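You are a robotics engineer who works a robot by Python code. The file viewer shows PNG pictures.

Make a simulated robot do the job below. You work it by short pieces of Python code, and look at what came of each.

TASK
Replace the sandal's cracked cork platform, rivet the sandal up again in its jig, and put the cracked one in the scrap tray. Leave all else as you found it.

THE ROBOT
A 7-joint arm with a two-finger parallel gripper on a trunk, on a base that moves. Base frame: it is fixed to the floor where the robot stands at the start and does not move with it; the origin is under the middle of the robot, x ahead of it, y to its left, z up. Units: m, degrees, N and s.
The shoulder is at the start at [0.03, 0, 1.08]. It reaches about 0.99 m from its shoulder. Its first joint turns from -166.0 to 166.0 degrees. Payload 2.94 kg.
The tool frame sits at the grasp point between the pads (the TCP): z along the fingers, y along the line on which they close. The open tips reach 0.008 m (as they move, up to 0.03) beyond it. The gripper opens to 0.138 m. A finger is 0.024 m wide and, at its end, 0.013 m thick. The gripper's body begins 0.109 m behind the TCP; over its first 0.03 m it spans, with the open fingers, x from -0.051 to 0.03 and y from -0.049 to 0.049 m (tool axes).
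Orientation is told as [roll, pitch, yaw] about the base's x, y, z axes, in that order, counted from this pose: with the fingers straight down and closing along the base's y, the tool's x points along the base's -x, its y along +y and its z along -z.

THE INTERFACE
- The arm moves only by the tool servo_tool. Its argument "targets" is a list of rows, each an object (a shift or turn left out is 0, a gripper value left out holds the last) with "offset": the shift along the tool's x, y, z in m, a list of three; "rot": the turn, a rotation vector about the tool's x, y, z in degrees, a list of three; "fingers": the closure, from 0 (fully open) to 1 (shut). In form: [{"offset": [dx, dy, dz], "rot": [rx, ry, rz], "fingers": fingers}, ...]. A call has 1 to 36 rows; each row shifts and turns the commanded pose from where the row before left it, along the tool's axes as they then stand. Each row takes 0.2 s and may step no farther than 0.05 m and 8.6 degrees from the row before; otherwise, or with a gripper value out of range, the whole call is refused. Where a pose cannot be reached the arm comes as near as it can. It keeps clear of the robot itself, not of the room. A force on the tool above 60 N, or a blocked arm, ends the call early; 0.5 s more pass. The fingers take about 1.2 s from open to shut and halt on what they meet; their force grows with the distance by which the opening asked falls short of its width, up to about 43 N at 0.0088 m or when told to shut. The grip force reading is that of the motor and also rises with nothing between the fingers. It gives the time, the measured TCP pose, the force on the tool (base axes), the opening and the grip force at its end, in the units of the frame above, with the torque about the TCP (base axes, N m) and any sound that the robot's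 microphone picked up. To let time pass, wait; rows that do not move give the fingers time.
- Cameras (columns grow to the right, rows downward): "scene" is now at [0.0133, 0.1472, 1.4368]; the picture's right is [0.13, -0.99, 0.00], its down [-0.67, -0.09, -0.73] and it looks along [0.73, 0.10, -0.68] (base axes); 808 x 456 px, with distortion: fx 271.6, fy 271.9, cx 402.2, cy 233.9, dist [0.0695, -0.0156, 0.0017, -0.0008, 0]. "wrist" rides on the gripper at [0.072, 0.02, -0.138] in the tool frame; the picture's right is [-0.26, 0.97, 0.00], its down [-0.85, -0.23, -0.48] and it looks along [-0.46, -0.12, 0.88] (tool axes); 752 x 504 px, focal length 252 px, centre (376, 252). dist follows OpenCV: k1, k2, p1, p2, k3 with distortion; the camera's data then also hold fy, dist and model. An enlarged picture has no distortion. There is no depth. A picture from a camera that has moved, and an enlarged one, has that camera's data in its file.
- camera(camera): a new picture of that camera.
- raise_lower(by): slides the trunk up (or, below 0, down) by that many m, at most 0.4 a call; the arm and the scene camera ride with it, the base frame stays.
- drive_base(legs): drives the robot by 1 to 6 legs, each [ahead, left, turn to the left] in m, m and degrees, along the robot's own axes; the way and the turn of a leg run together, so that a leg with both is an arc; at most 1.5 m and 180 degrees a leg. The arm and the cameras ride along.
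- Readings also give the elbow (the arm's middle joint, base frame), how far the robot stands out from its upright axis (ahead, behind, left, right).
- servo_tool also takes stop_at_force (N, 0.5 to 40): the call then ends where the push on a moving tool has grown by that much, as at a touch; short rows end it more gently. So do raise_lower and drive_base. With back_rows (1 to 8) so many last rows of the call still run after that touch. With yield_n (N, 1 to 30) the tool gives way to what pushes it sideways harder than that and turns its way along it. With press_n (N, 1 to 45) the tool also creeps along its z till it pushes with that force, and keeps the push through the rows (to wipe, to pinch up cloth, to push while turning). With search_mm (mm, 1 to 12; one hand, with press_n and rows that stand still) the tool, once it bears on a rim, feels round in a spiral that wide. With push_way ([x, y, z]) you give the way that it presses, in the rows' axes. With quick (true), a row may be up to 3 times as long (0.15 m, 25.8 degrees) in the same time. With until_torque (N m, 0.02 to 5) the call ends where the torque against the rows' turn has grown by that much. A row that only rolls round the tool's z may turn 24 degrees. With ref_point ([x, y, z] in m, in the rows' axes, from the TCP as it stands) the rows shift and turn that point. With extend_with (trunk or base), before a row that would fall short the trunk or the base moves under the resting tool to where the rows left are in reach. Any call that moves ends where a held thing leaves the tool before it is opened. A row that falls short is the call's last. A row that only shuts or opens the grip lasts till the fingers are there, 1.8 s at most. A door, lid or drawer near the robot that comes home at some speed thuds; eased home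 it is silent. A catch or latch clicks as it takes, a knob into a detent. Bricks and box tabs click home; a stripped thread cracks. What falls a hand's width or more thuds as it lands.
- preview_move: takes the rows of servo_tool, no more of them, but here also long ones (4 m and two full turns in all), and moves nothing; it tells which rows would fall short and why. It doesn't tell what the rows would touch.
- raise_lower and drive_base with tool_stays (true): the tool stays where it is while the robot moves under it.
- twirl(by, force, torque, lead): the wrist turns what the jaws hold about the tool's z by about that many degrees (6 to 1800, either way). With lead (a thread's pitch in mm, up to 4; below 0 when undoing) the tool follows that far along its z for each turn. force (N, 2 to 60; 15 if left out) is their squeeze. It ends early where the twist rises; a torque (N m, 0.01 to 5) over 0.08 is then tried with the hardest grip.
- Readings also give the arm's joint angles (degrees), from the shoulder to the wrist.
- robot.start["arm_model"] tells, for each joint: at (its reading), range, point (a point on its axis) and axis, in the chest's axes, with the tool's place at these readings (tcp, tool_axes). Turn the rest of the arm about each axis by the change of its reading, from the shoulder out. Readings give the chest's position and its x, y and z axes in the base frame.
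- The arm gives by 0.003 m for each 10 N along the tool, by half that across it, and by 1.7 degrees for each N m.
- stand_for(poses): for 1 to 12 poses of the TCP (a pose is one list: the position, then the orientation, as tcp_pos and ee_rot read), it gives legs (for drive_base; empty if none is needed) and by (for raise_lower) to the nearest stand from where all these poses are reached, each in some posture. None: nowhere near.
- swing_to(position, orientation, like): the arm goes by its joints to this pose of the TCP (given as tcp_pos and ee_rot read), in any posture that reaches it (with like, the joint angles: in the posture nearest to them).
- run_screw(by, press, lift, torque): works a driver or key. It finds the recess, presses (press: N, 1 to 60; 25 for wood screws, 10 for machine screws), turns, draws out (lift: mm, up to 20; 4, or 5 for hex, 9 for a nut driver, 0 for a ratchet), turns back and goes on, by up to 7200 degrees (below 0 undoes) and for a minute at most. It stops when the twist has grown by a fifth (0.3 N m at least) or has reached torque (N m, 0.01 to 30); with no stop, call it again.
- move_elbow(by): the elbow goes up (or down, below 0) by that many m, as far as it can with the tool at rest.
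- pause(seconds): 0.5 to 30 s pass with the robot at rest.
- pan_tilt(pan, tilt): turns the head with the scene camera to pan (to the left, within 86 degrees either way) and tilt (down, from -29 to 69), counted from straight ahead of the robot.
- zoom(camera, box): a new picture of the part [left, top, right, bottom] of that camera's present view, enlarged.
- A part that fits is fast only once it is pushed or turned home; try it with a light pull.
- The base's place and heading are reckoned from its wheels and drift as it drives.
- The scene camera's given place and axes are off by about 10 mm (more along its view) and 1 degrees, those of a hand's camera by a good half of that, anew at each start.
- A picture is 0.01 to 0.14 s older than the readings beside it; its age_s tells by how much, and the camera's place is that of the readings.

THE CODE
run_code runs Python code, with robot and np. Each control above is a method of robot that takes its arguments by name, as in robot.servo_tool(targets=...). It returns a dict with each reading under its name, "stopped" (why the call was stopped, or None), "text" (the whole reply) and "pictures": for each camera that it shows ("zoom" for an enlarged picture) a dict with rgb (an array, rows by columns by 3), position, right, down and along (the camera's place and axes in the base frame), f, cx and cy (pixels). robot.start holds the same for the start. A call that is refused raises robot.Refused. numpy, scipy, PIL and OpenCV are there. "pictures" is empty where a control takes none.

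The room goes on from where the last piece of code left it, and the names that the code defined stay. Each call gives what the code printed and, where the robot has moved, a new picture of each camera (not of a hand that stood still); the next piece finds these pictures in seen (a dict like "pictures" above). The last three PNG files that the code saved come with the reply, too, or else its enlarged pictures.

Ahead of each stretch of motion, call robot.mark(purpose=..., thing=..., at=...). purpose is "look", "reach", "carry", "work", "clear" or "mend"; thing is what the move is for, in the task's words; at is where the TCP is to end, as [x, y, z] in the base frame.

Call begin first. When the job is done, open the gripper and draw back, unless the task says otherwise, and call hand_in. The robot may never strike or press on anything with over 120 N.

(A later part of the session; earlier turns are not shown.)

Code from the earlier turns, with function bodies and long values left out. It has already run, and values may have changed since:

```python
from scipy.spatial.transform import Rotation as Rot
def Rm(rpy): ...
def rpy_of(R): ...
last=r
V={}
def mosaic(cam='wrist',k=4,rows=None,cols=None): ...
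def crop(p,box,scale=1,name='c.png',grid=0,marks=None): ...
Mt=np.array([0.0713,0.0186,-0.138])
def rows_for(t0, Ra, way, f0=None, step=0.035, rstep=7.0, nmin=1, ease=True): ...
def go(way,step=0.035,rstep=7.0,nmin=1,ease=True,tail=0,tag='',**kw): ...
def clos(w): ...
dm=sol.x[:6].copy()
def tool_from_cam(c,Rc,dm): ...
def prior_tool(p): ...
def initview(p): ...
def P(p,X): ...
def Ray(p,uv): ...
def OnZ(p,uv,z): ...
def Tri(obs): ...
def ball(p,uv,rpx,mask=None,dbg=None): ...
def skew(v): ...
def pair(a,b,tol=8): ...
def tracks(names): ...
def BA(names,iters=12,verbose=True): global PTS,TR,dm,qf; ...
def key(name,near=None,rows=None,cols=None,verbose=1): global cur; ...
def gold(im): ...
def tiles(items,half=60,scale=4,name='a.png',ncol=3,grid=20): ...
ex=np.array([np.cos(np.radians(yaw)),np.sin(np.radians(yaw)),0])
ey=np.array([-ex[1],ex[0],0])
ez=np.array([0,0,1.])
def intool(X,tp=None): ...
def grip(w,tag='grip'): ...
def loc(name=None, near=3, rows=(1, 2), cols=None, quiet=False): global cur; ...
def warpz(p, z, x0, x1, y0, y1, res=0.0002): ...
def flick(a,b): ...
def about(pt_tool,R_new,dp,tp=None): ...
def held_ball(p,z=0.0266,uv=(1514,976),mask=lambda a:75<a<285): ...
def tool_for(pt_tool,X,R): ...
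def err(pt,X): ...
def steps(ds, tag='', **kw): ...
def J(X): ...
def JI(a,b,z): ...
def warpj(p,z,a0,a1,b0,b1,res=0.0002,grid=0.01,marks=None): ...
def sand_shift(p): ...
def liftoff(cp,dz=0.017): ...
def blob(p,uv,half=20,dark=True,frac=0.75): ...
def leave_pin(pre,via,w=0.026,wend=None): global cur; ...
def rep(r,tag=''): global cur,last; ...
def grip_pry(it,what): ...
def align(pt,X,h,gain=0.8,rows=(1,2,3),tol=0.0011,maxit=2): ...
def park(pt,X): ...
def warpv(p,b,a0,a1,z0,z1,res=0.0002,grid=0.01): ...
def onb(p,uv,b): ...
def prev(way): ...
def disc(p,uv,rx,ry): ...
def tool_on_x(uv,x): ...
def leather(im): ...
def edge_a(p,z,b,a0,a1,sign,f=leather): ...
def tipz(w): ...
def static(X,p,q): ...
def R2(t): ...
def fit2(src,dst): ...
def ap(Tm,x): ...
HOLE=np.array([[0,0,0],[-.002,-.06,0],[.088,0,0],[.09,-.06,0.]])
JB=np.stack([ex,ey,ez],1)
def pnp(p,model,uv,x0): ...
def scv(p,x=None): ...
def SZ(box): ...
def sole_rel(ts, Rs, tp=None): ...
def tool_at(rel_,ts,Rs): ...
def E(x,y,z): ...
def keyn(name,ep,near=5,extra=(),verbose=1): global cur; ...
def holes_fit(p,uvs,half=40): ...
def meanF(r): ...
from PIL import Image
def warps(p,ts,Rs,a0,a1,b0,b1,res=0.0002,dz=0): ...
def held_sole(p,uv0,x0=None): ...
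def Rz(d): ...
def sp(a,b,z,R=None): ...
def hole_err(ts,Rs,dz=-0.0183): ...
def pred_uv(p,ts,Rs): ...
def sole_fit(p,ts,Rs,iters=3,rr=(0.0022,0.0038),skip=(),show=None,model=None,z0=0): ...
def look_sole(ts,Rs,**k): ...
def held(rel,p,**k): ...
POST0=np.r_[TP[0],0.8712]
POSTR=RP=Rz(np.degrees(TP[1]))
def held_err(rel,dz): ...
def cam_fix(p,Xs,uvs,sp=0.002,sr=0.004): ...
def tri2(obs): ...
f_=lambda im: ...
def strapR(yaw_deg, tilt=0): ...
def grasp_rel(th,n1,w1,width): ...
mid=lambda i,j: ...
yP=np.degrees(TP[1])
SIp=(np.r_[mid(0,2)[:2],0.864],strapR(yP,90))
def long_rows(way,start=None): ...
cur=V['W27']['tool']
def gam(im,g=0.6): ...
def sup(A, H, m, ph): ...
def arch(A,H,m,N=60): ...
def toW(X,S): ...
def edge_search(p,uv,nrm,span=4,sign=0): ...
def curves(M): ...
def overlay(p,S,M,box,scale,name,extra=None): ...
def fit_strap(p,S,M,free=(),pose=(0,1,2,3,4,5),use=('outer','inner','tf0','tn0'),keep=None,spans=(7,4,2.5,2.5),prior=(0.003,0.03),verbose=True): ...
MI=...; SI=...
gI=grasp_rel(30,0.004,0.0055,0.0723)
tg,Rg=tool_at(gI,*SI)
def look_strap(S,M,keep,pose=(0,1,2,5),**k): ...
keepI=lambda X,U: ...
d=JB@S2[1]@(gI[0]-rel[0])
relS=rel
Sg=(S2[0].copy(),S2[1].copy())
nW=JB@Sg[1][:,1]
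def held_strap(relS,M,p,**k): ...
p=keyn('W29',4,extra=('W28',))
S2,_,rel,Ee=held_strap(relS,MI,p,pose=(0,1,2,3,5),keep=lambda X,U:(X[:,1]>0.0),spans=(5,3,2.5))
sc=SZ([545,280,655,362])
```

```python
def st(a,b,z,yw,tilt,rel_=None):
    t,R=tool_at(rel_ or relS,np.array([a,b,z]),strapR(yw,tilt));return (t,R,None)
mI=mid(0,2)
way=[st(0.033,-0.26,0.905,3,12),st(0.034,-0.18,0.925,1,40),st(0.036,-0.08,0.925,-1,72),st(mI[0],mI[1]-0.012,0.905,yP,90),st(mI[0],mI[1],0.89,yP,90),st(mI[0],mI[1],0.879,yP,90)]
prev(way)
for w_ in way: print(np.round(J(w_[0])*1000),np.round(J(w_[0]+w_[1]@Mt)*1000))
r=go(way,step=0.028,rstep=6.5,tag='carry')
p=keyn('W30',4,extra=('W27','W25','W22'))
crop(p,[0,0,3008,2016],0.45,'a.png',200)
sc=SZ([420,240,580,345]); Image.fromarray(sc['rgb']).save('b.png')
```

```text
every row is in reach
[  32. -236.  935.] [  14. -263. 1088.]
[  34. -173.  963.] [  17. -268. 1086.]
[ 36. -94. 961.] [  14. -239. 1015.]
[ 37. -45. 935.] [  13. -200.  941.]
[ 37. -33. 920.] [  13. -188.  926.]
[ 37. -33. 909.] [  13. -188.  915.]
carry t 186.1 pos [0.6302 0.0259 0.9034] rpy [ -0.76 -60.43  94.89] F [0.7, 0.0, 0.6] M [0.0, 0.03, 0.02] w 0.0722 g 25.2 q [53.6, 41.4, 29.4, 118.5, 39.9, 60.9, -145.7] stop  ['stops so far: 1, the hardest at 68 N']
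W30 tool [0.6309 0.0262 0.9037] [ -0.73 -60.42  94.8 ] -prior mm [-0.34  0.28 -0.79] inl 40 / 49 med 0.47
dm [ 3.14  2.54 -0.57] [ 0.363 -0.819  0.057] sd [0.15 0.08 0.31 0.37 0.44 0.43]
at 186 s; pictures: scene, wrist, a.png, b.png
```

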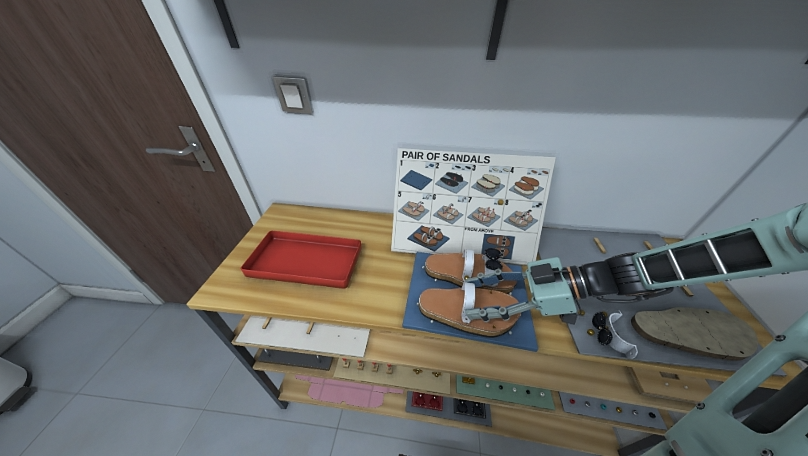

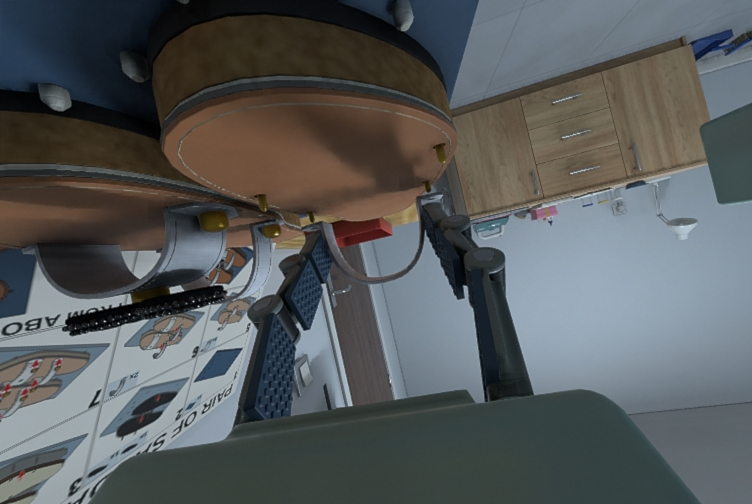

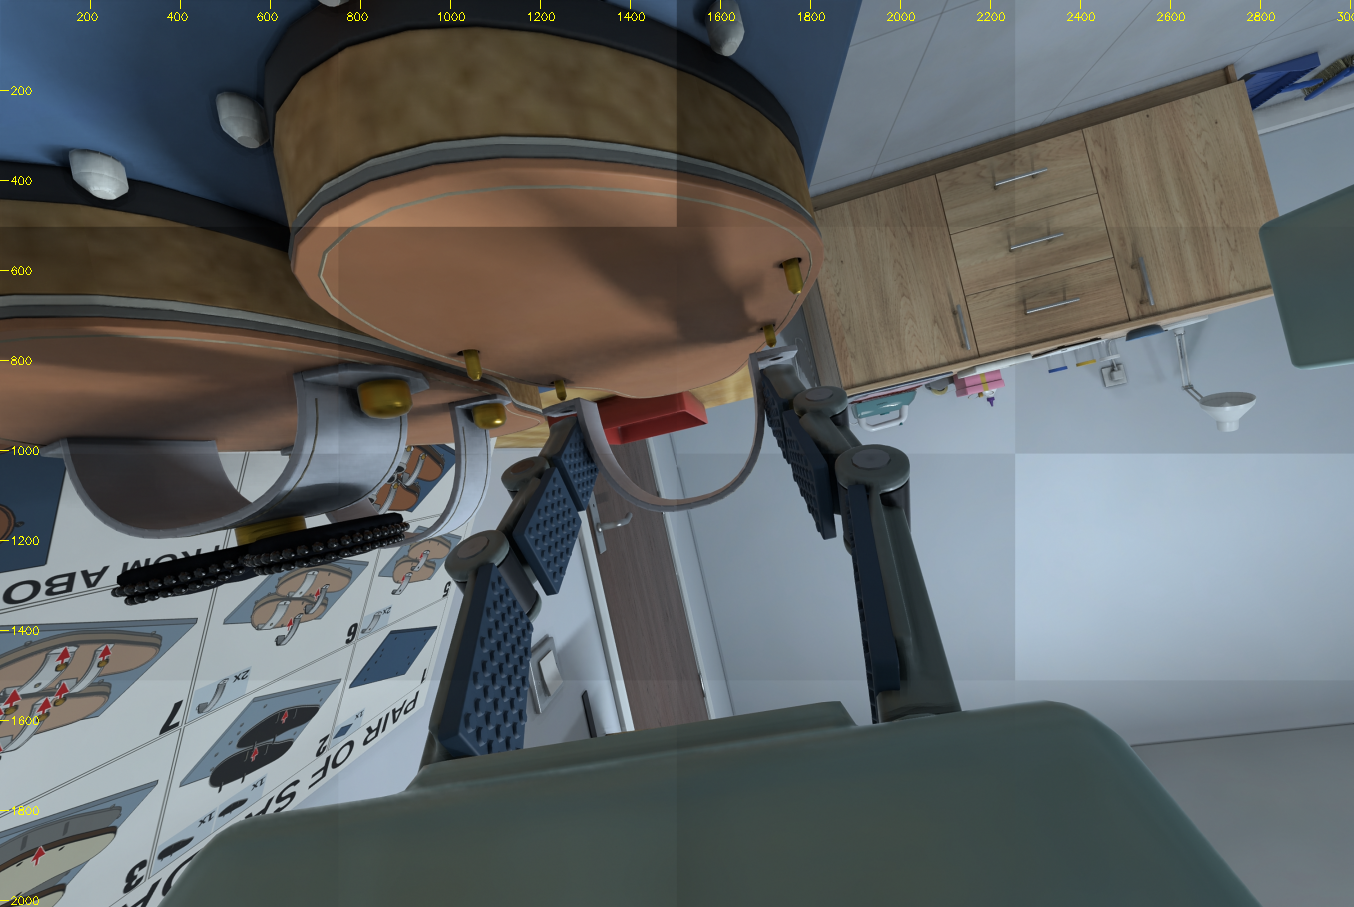

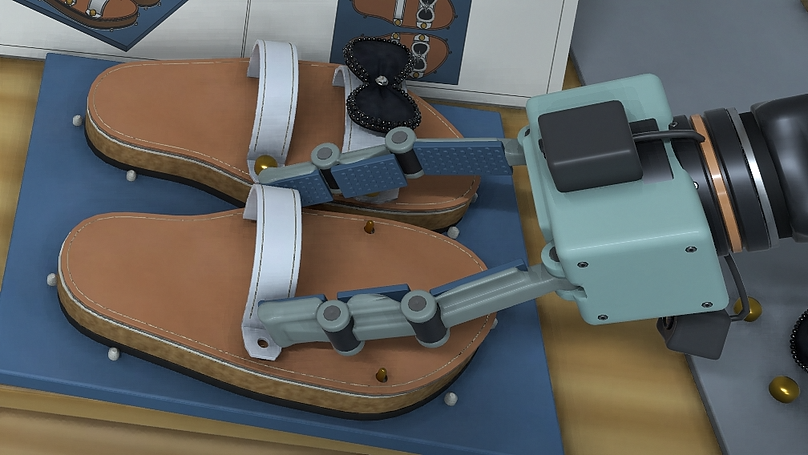

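```python
def strap_now(rel_,tool=None):
    t,R=tool or cur;Rs=(JB.T@R)@rel_[1].T;return J(t)-Rs@rel_[0],Rs
def strap_err(rel_,M,ij,tool=None):
    S_=strap_now(rel_,tool);H=np.array([[-M['hu'],0,0],[M['hu'],0,0]])@S_[1].T+S_[0];Pp=(HOLE@POSTR.T+POST0)[list(ij)]
    print('holes-posts',np.round((H-Pp)*1000,2).tolist(),'rpy',np.round(Rot.from_matrix(S_[1]).as_euler('xyz',degrees=True),2));return H-Pp,S_
he,Sn=strap_err(relS,MI,(0,2))
Pp=HOLE@POSTR.T+POST0
its=[(p,P(p,JI(*x))-[0,15],[P(p,JI(*x)),P(p,JI(x[0],x[1],0.864))]) for x in Pp]
tiles(its,half=55,scale=5,ncol=2,grid=10,name='a.png')
Image.fromarray(gam(np.array(Image.open('a.png')))).save('a.png')
overlay(p,Sn,MI,[1180,700,1840,1160],2,'c.png')
sc=SZ([455,305,495,330]);print(sc['rgb'].shape)
crop(sc,[0,0,808,456],1.2,'b.png',marks=[P(sc,toW(np.array([-0.044,0.0023,0]),Sn)),P(sc,JI(*Pp[1])),P(sc,JI(*Pp[0]))])
```

```text
holes-posts [[-0.46, 0.14, 2.63], [-0.47, -0.04, 2.67]] rpy [ 9.005e+01 -3.000e-02 -2.040e+00]
(455, 808, 3)
at 186 s; pictures: a.png, c.png, b.png
```

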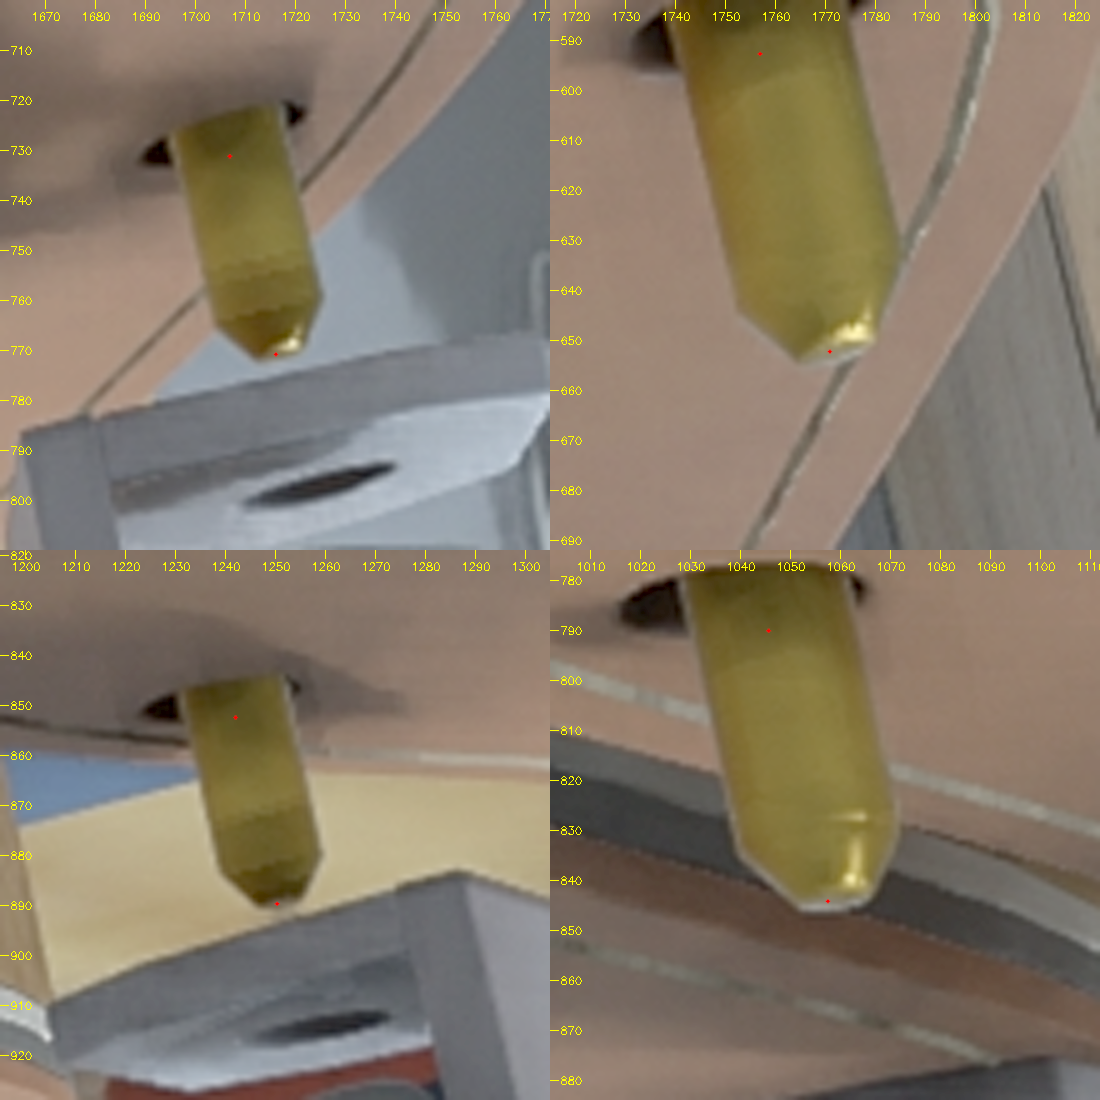

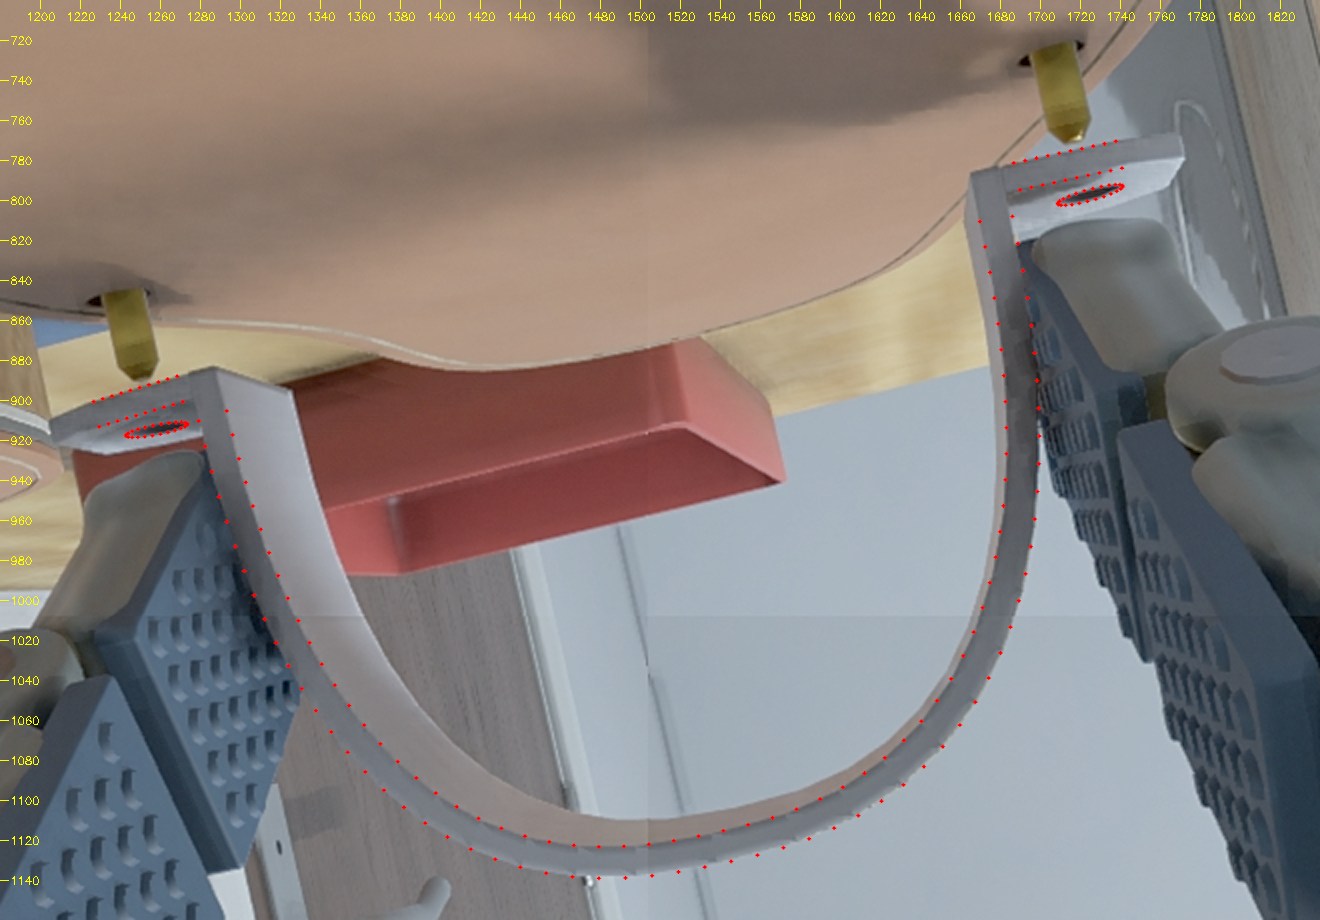

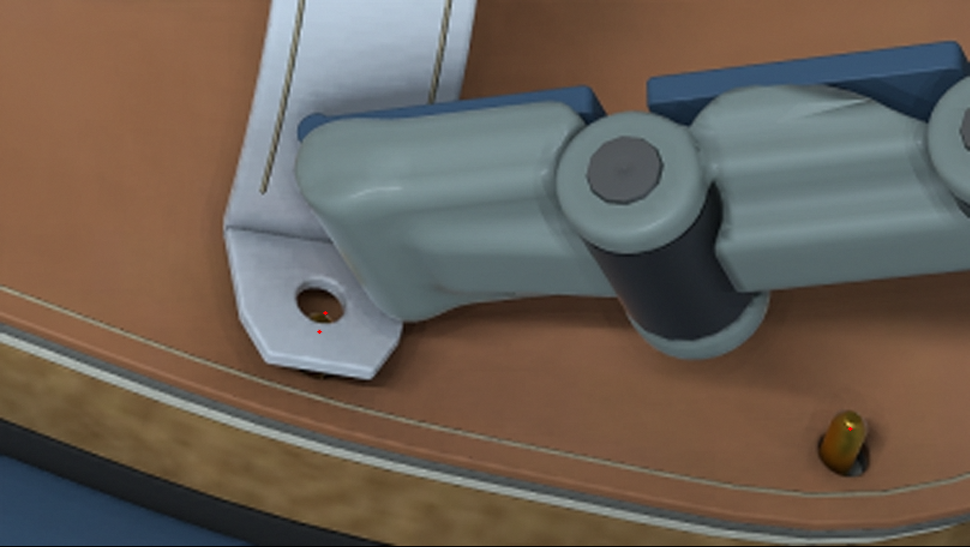

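```python
r=steps([0.0003*ex-0.0003*ey-0.001*ez,-0.0015*ez,-0.0015*ez,-0.002*ez,-0.002*ez,-0.0015*ez,-0.001*ez],tag='seat',stop_at_force=3)
p=loc('tmp',rows=None,near=2)
he,Sn=strap_err(relS,MI,(0,2))
overlay(p,Sn,MI,[1180,700,1840,1160],2,'a.png')
sc=SZ([455,305,495,330]);crop(sc,[0,0,808,456],1.2,'b.png')
```

```text
seat t 187.9 pos [0.6326 0.0256 0.896 ] rpy [ -0.82 -60.24  94.94] F [0.4, -0.3, -0.1] M [0.02, -0.04, 0.03] w 0.0722 g 25.2 q [53.4, 42.7, 29.1, 118.1, 39.6, 60.2, -146.2] stop  ['stops so far: 1, the hardest at 68 N']
loc [0.632  0.025  0.8955] [ -0.79 -60.2   94.89] -prior [-1.4 -1.1 -0.6] inl 20 / 21 med 0.38
holes-posts [[0.51, -1.28, -5.66], [0.5, -1.4, -5.57]] rpy [ 8.983e+01 -6.000e-02 -2.000e+00]
at 188 s; pictures: scene, wrist, a.png, b.png
```

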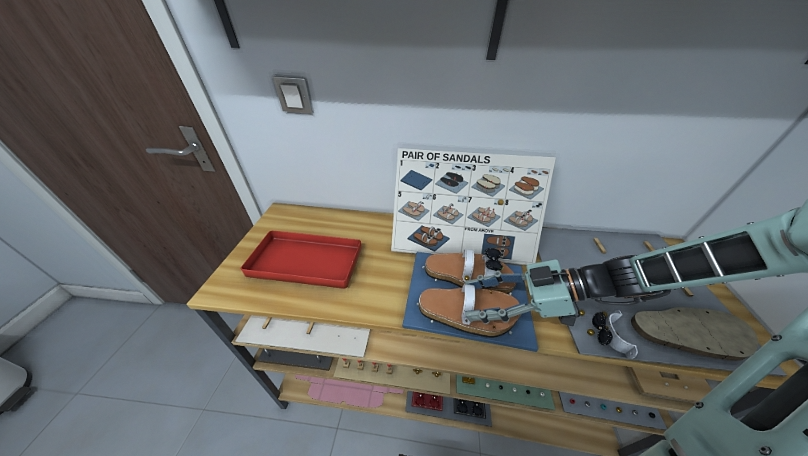

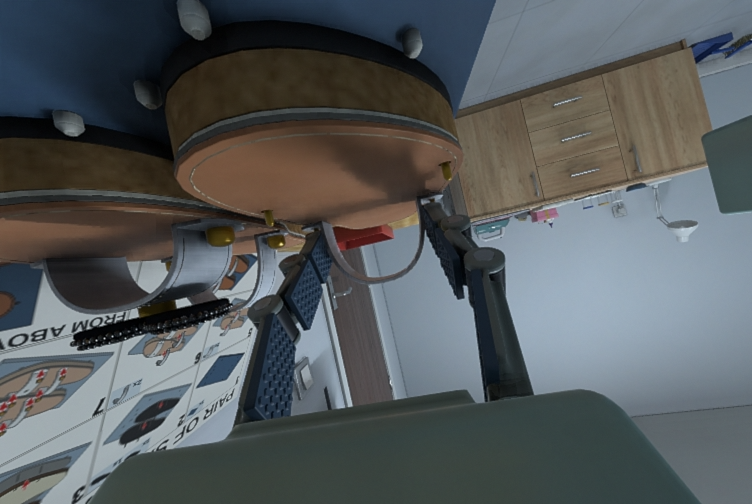

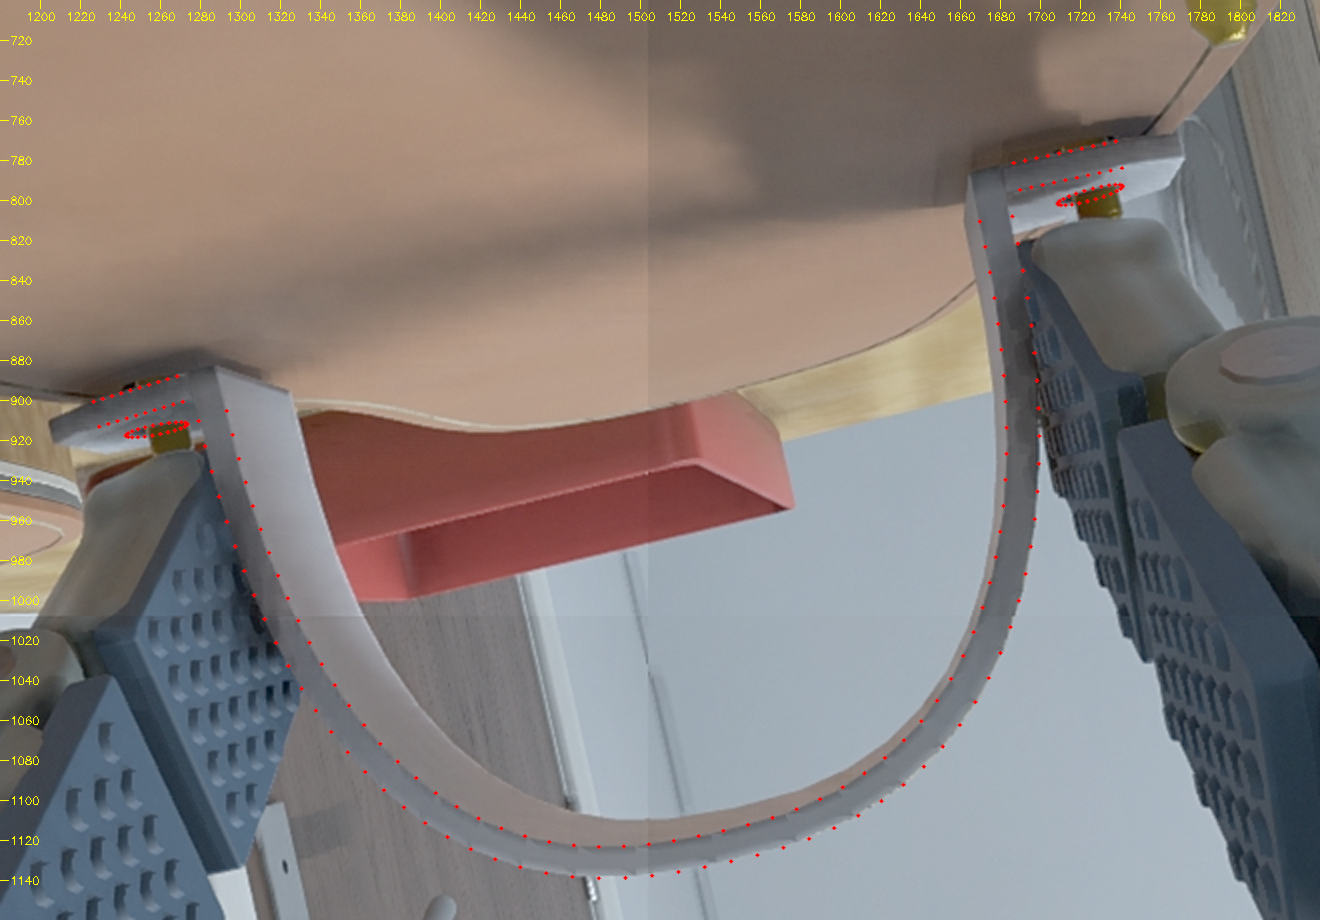

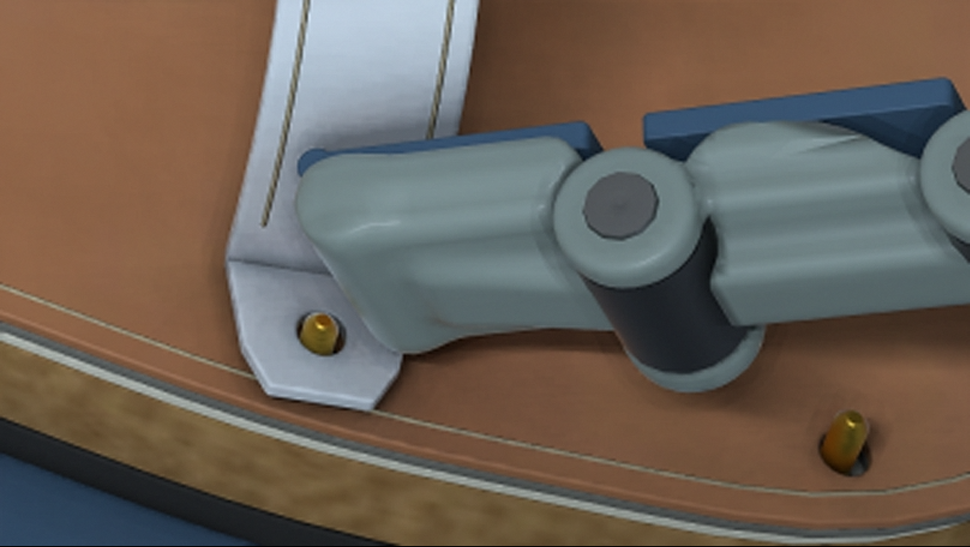

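```python
r=steps([-0.0003*ex+0.0003*ey-0.0012*ez,-0.001*ez],tag='seat',stop_at_force=2.5)
robot.mark(purpose='clear',thing='instep strap',at=(cur[0]-0.03*cur[1][:,2]+0.02*ez).tolist())
r=grip(0.084,'release')
p=loc('tmp',rows=None,near=2)
overlay(p,strap_now(relS),MI,[1180,700,1840,1160],2,'b.png')
MT=dict(W=0.0356,t=0.0024,tb=0.0027,A=0.0381,H=0.034,m=2.5,mi=2.5,hu=0.046,r=0.00287,u1=0.049,w1=0.016)
ST=(np.array([0.0333,-0.3522,0.8450]),strapR(-4.6,2.0))
overlay(V['W28'],ST,MT,[1140,470,1740,790],2.2,'a.png')
```

```text
seat t 188.8 pos [0.6326 0.0256 0.8955] rpy [ -0.6  -60.19  94.76] F [-0.3, 0.1, -1.2] M [-0.02, 0.0, 0.01] w 0.0722 g 24.8 q [53.3, 42.8, 29.0, 118.0, 39.5, 60.1, -146.1] stop stopped in row 2: the force on the tool changed by as much a ['stops so far: 1, the hardest at 68 N']
release t 189.3 pos [0.6328 0.0256 0.8957] rpy [ -0.72 -60.24  94.91] F [-0.6, 0.2, -0.3] M [-0.02, 0.03, 0.0] w 0.0839 g 0.6 q [53.2, 42.9, 29.0, 117.8, 39.5, 60.2, -145.9] stop  ['mean force: [-0.16, 0.04, 0.0]', 'stops so far: 1, the hardest at 68 N']
loc [0.6326 0.0254 0.8948] [ -0.65 -60.18  94.67] -prior [-1.2 -1.7 -0.9] inl 19 / 21 med 0.37
at 189 s; pictures: scene, wrist, b.png, a.png
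```

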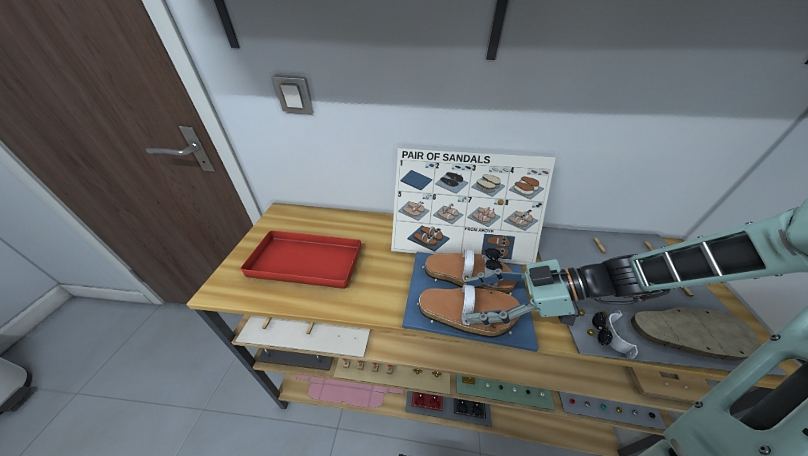

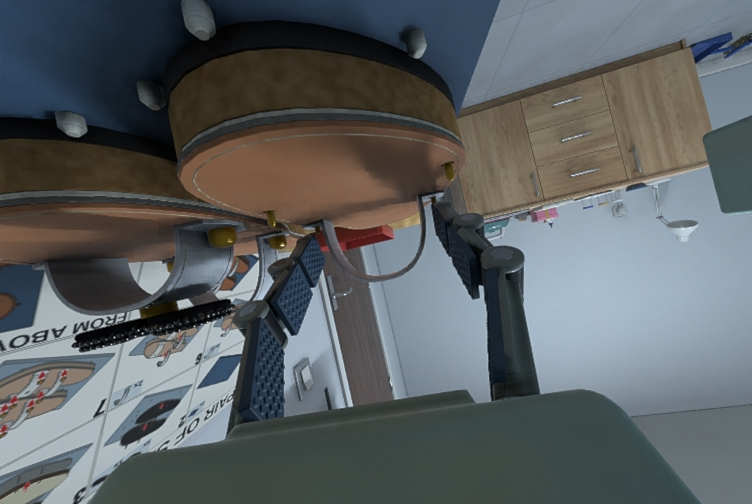

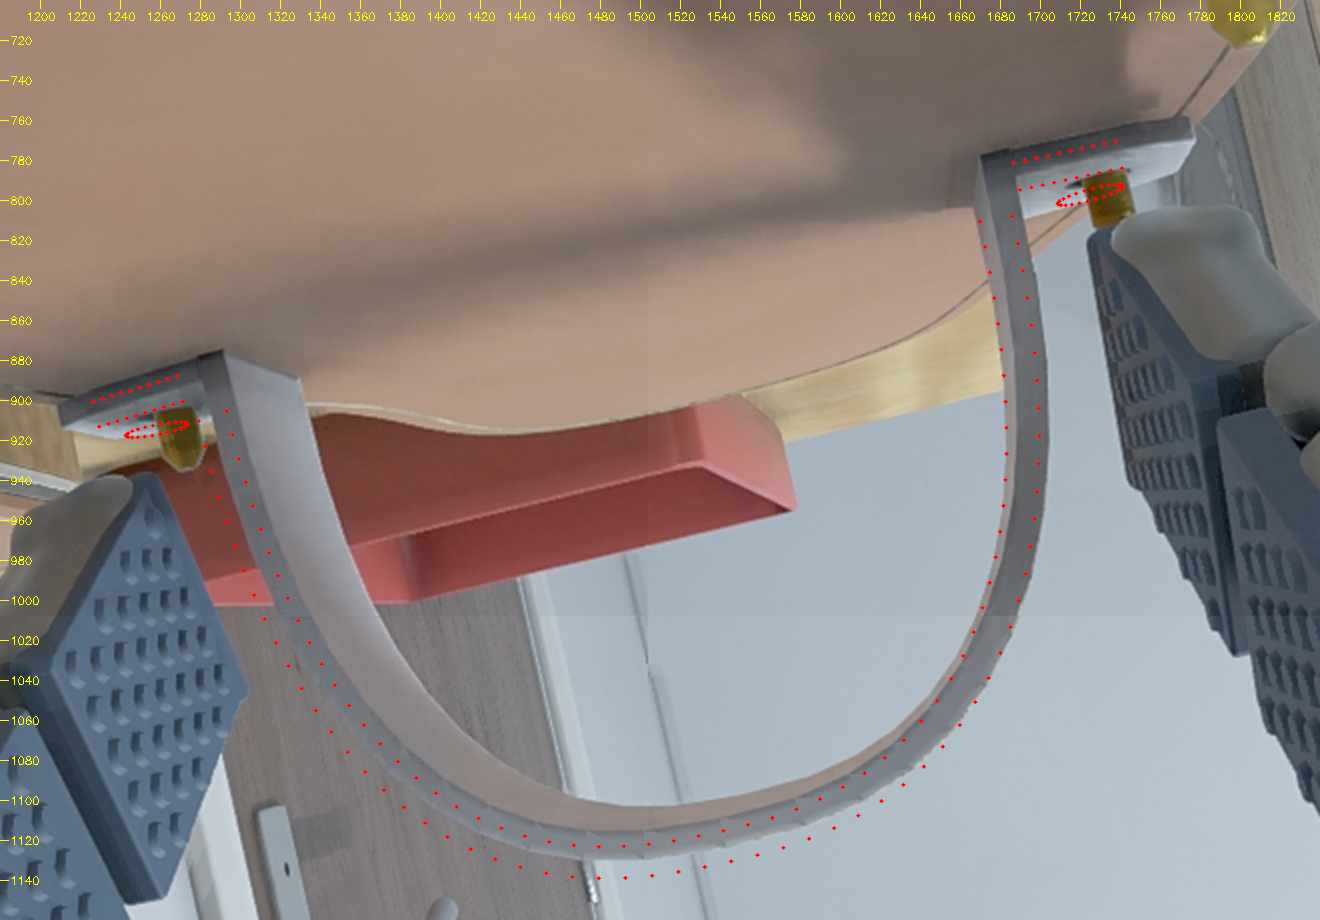

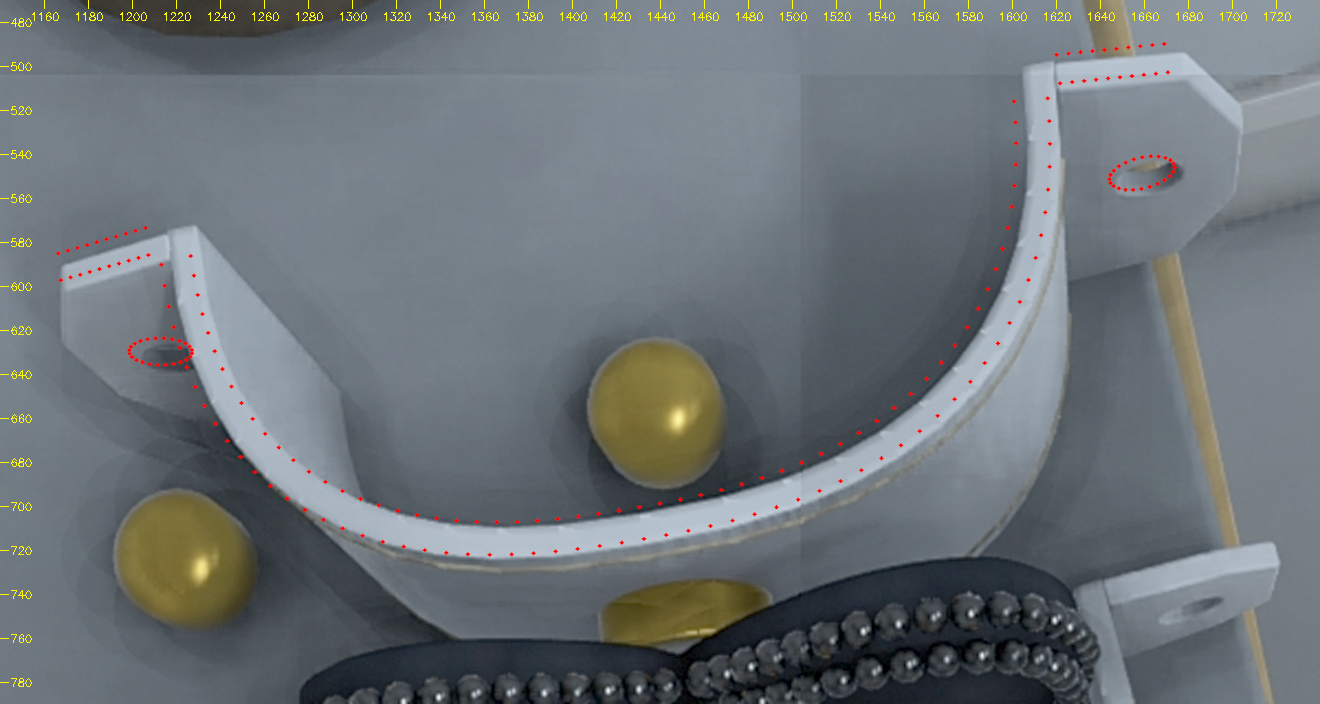

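```python
print('elbow',J(last['elbow']),last['joint angles'])
keepT=lambda X,U:np.ones(len(X),bool)
ST,MT,rel,Ee=fit_strap(V['W28'],ST,MT,free=('A','H','m','mi','tb','w1'),pose=(0,1,5),use=('outer','inner','tf0','tn0','tf1','tn1'),keep=keepT)
overlay(V['W28'],ST,MT,[1140,470,1740,790],2.2,'a.png')
S29,_,rel,Ee=fit_strap(V['W29'],ST,MT,pose=(0,1,2,5),use=('outer','inner','tf0','tn0','tf1','tn1'),keep=keepT,spans=(9,5,3,2.5))
overlay(V['W29'],S29,MT,[1190,510,1740,860],2.3,'b.png')
overlay(V['W26'],(ST[0]+[-0.0004,0.0007,-0.001],ST[1]),MT,[1540,1330,2020,1600],2.7,'c.png')
```

```text
elbow [-0.16921867 -0.26819409  1.3229    ] [53.2, 42.9, 29.0, 117.8, 39.5, 60.2, -145.9]
code145:2: RuntimeWarning: divide by zero encountered in power
  c,s_=np.cos(ph),np.sin(ph);return np.stack([A*np.sign(c)*abs(c)**(2/m),H*abs(s_)**(2/m)],-1)
code146:9: RuntimeWarning: invalid value encountered in divide
  uv=P(p,toW(X,S_));tg_=np.gradient(uv,axis=0);n_=np.c_[tg_[:,1],-tg_[:,0]];n_/=np.linalg.norm(n_,axis=1)[:,None]
strap [  32.53 -351.3   845.03] [ 2.  -0.  -4.5] n 158 med px 0.23 {'A': 0.03803, 'H': 0.03361, 'm': 2.50133, 'mi': 2.50995, 'tb': 0.00266, 'w1': 0.01575} sd [0.01 0.04 0.48] | tool in strap [-9.   88.5  38.67] [179.93 -32.14 -83.82]
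strap [  32.84 -351.86  845.86] [ 2.    0.   -4.65] n 158 med px 0.24 {} sd [0.02 0.03 0.08 0.37] | tool in strap [-10.37  91.65  58.97] [179.68 -31.64 -80.56]
at 189 s; pictures: a.png, b.png, c.png
```

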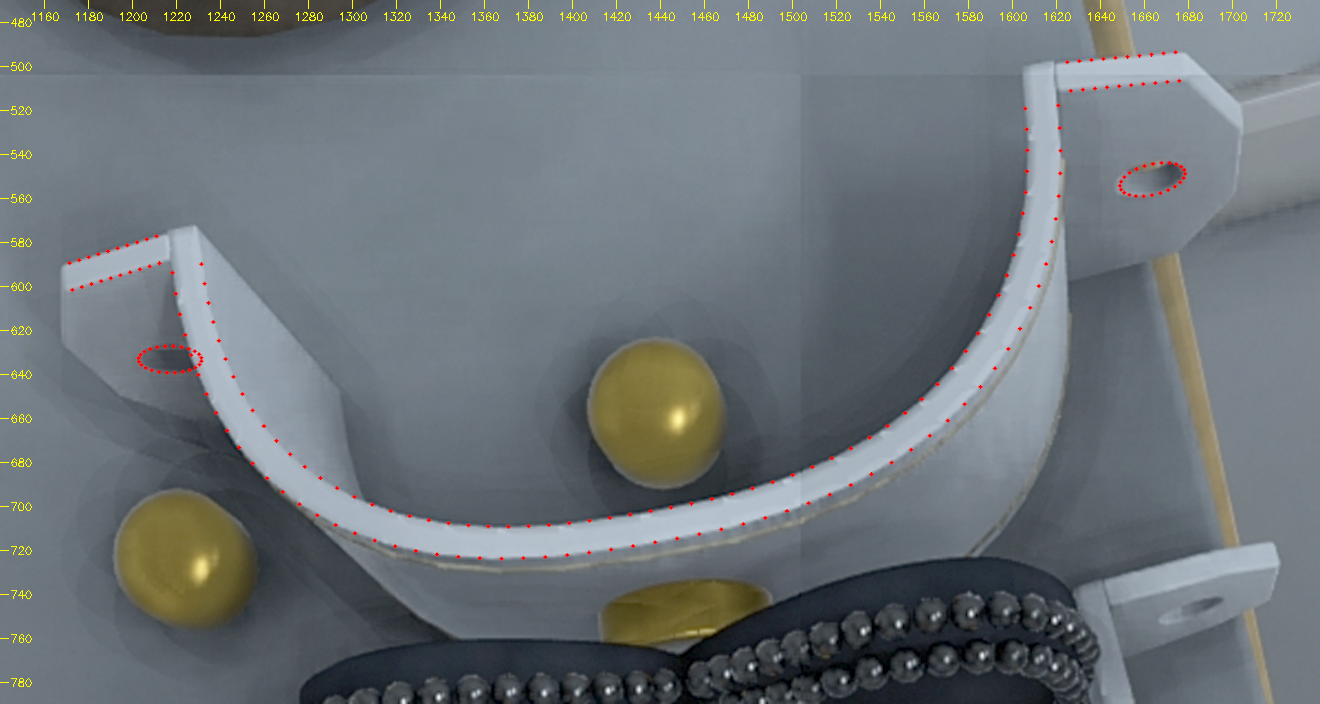

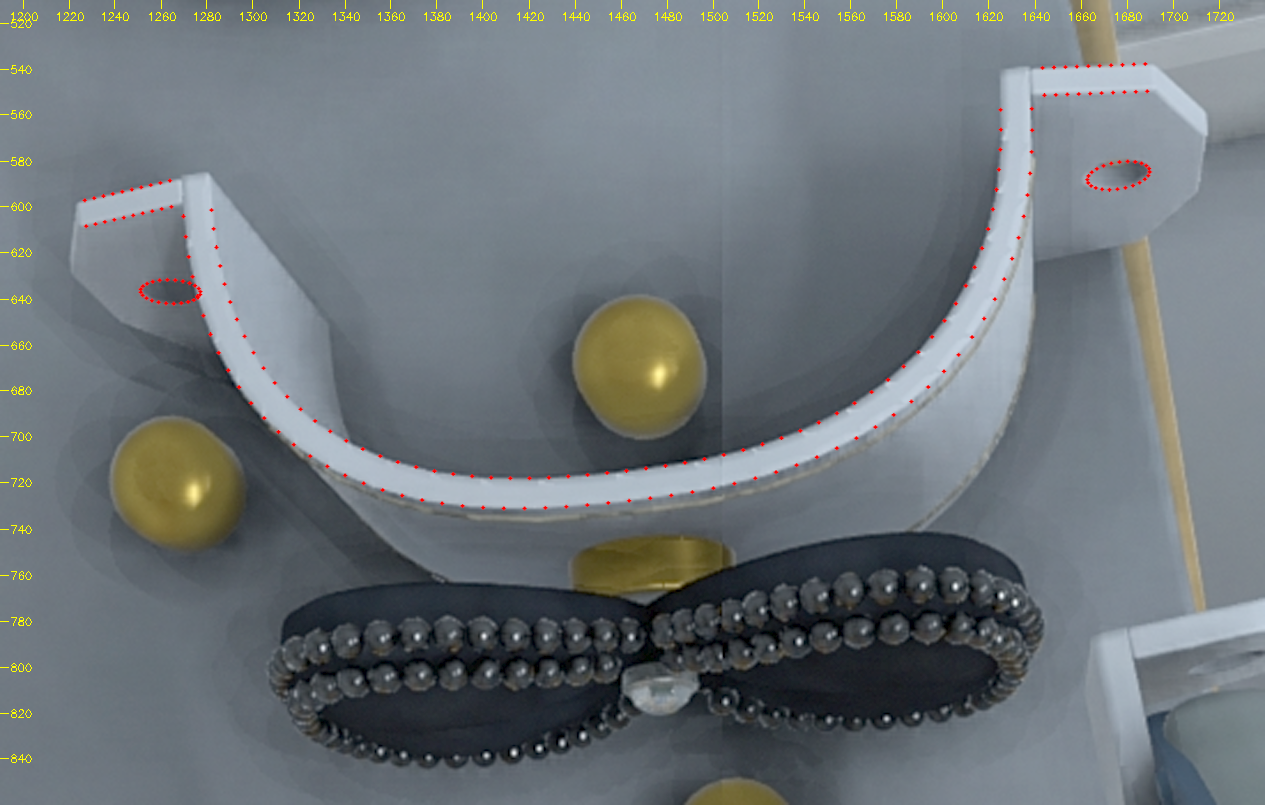

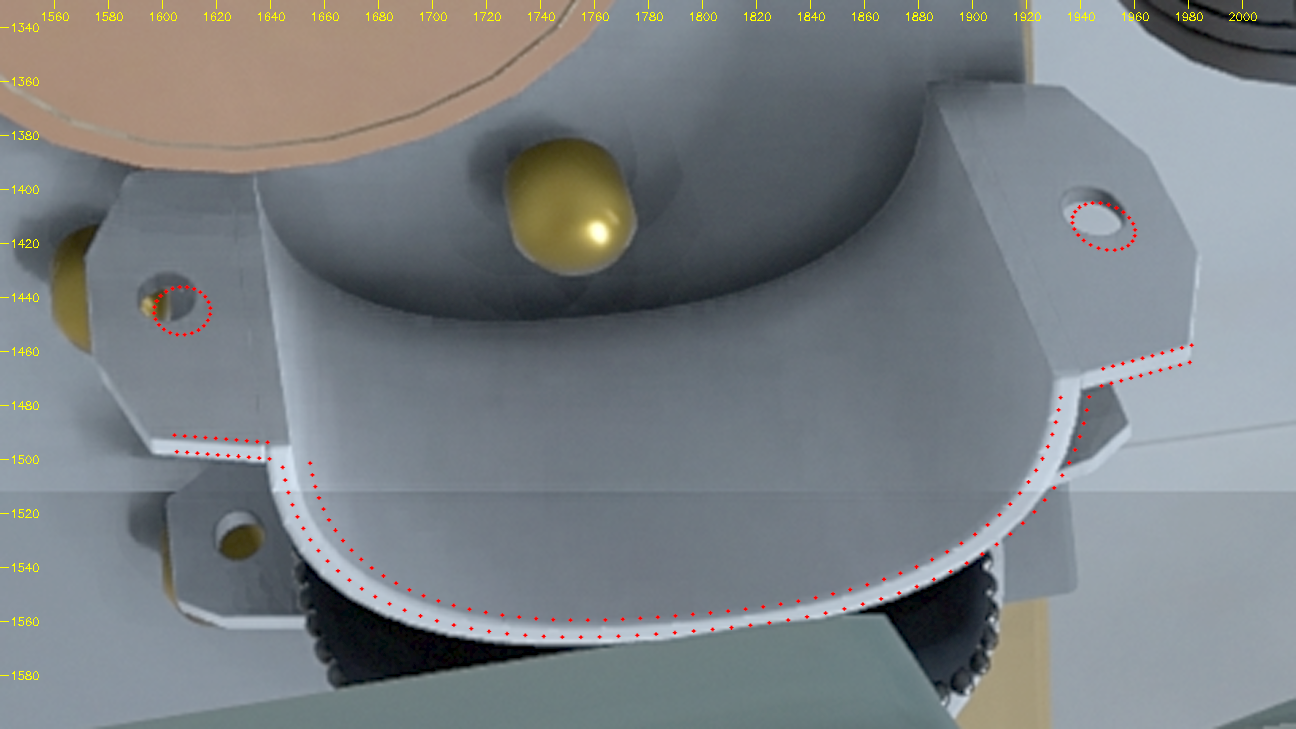

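```python
gT=grasp_rel(30,0.0045,0.007,0.076)
ST=((ST[0]+S29[0])/2,ST[1])
tg,Rg=tool_at(gT,*ST);print(J(tg),rpy_of(Rg))
mT=mid(1,3);STp=(np.r_[mT[:2],0.8632],strapR(yP,90))
tp,Rp=tool_at(gT,*STp)
ta,Ra_=cur
Ry_=lambda pit,yw:Rm([0,pit,yw])
way=[(ta-0.028*Ra_[:,2]+0.004*ez,Ra_,None),(JI(0.036,-0.115,0.95),Ry_(-40,94),clos(0.087)),(JI(0.035,-0.23,0.955),Ry_(0,93),None),(tg-0.06*Rg[:,2],Rg,None),(tg-0.024*Rg[:,2],Rg,None)]
print(robot.preview_move(targets=long_rows(way+[(tg,Rg,None),(tg+0.06*ez,Rg,None),(tp+0.05*ez,Rp,None),(tp,Rp,None)]))['text'])
rows=rows_for(ta,Ra_,way,None,0.028,7)
robot.mark(purpose='reach',thing='toe strap',at=tg.tolist())
r=robot.servo_tool(targets=rows);rep(r,'to toe strap')
p=keyn('W31',4,extra=('W28','W29'))
S2,_,rel,Ee=fit_strap(p,ST,MT,pose=(0,1,2,5),use=('outer','inner','tf0','tn0','tf1','tn1'),keep=keepT,spans=(10,5,3,2.5))
overlay(p,S2,MT,[1160,660,1840,1120],1.9,'a.png')
sc=SZ([545,280,655,362]); Image.fromarray(sc['rgb']).save('b.png')
```

```text
[ 0.03487425 -0.32372373  0.87158945] [-4.07291165e-03  2.80000032e+01  9.18010687e+01]
every row is in reach
to toe strap t 192.9 pos [ 0.6609 -0.2521  0.8947] rpy [-0.2  27.96 91.86] F [-0.4, 0.7, 0.0] M [0.02, -0.04, 0.01] w 0.0868 g 0.0 q [20.4, 22.7, 3.6, 121.3, -48.2, 39.8, -63.9] stop  ['stops so far: 1, the hardest at 68 N']
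W31 tool [ 0.6618 -0.2518  0.8947] [-0.22 27.87 91.9 ] -prior mm [-0.71 -0.22  0.1 ] inl 50 / 75 med 0.61
dm [ 3.15  2.54 -0.55] [ 0.364 -0.821  0.056] sd [0.15 0.08 0.31 0.36 0.44 0.43]
strap [  32.69 -352.43  845.68] [ 2.    0.   -4.65] n 155 med px 0.25 {} sd [0.02 0.01 0.08 0.36] | tool in strap [ 0.46 41.45 47.57] [-179.79  -29.87  -89.75]
at 193 s; pictures: scene, wrist, a.png, b.png
```

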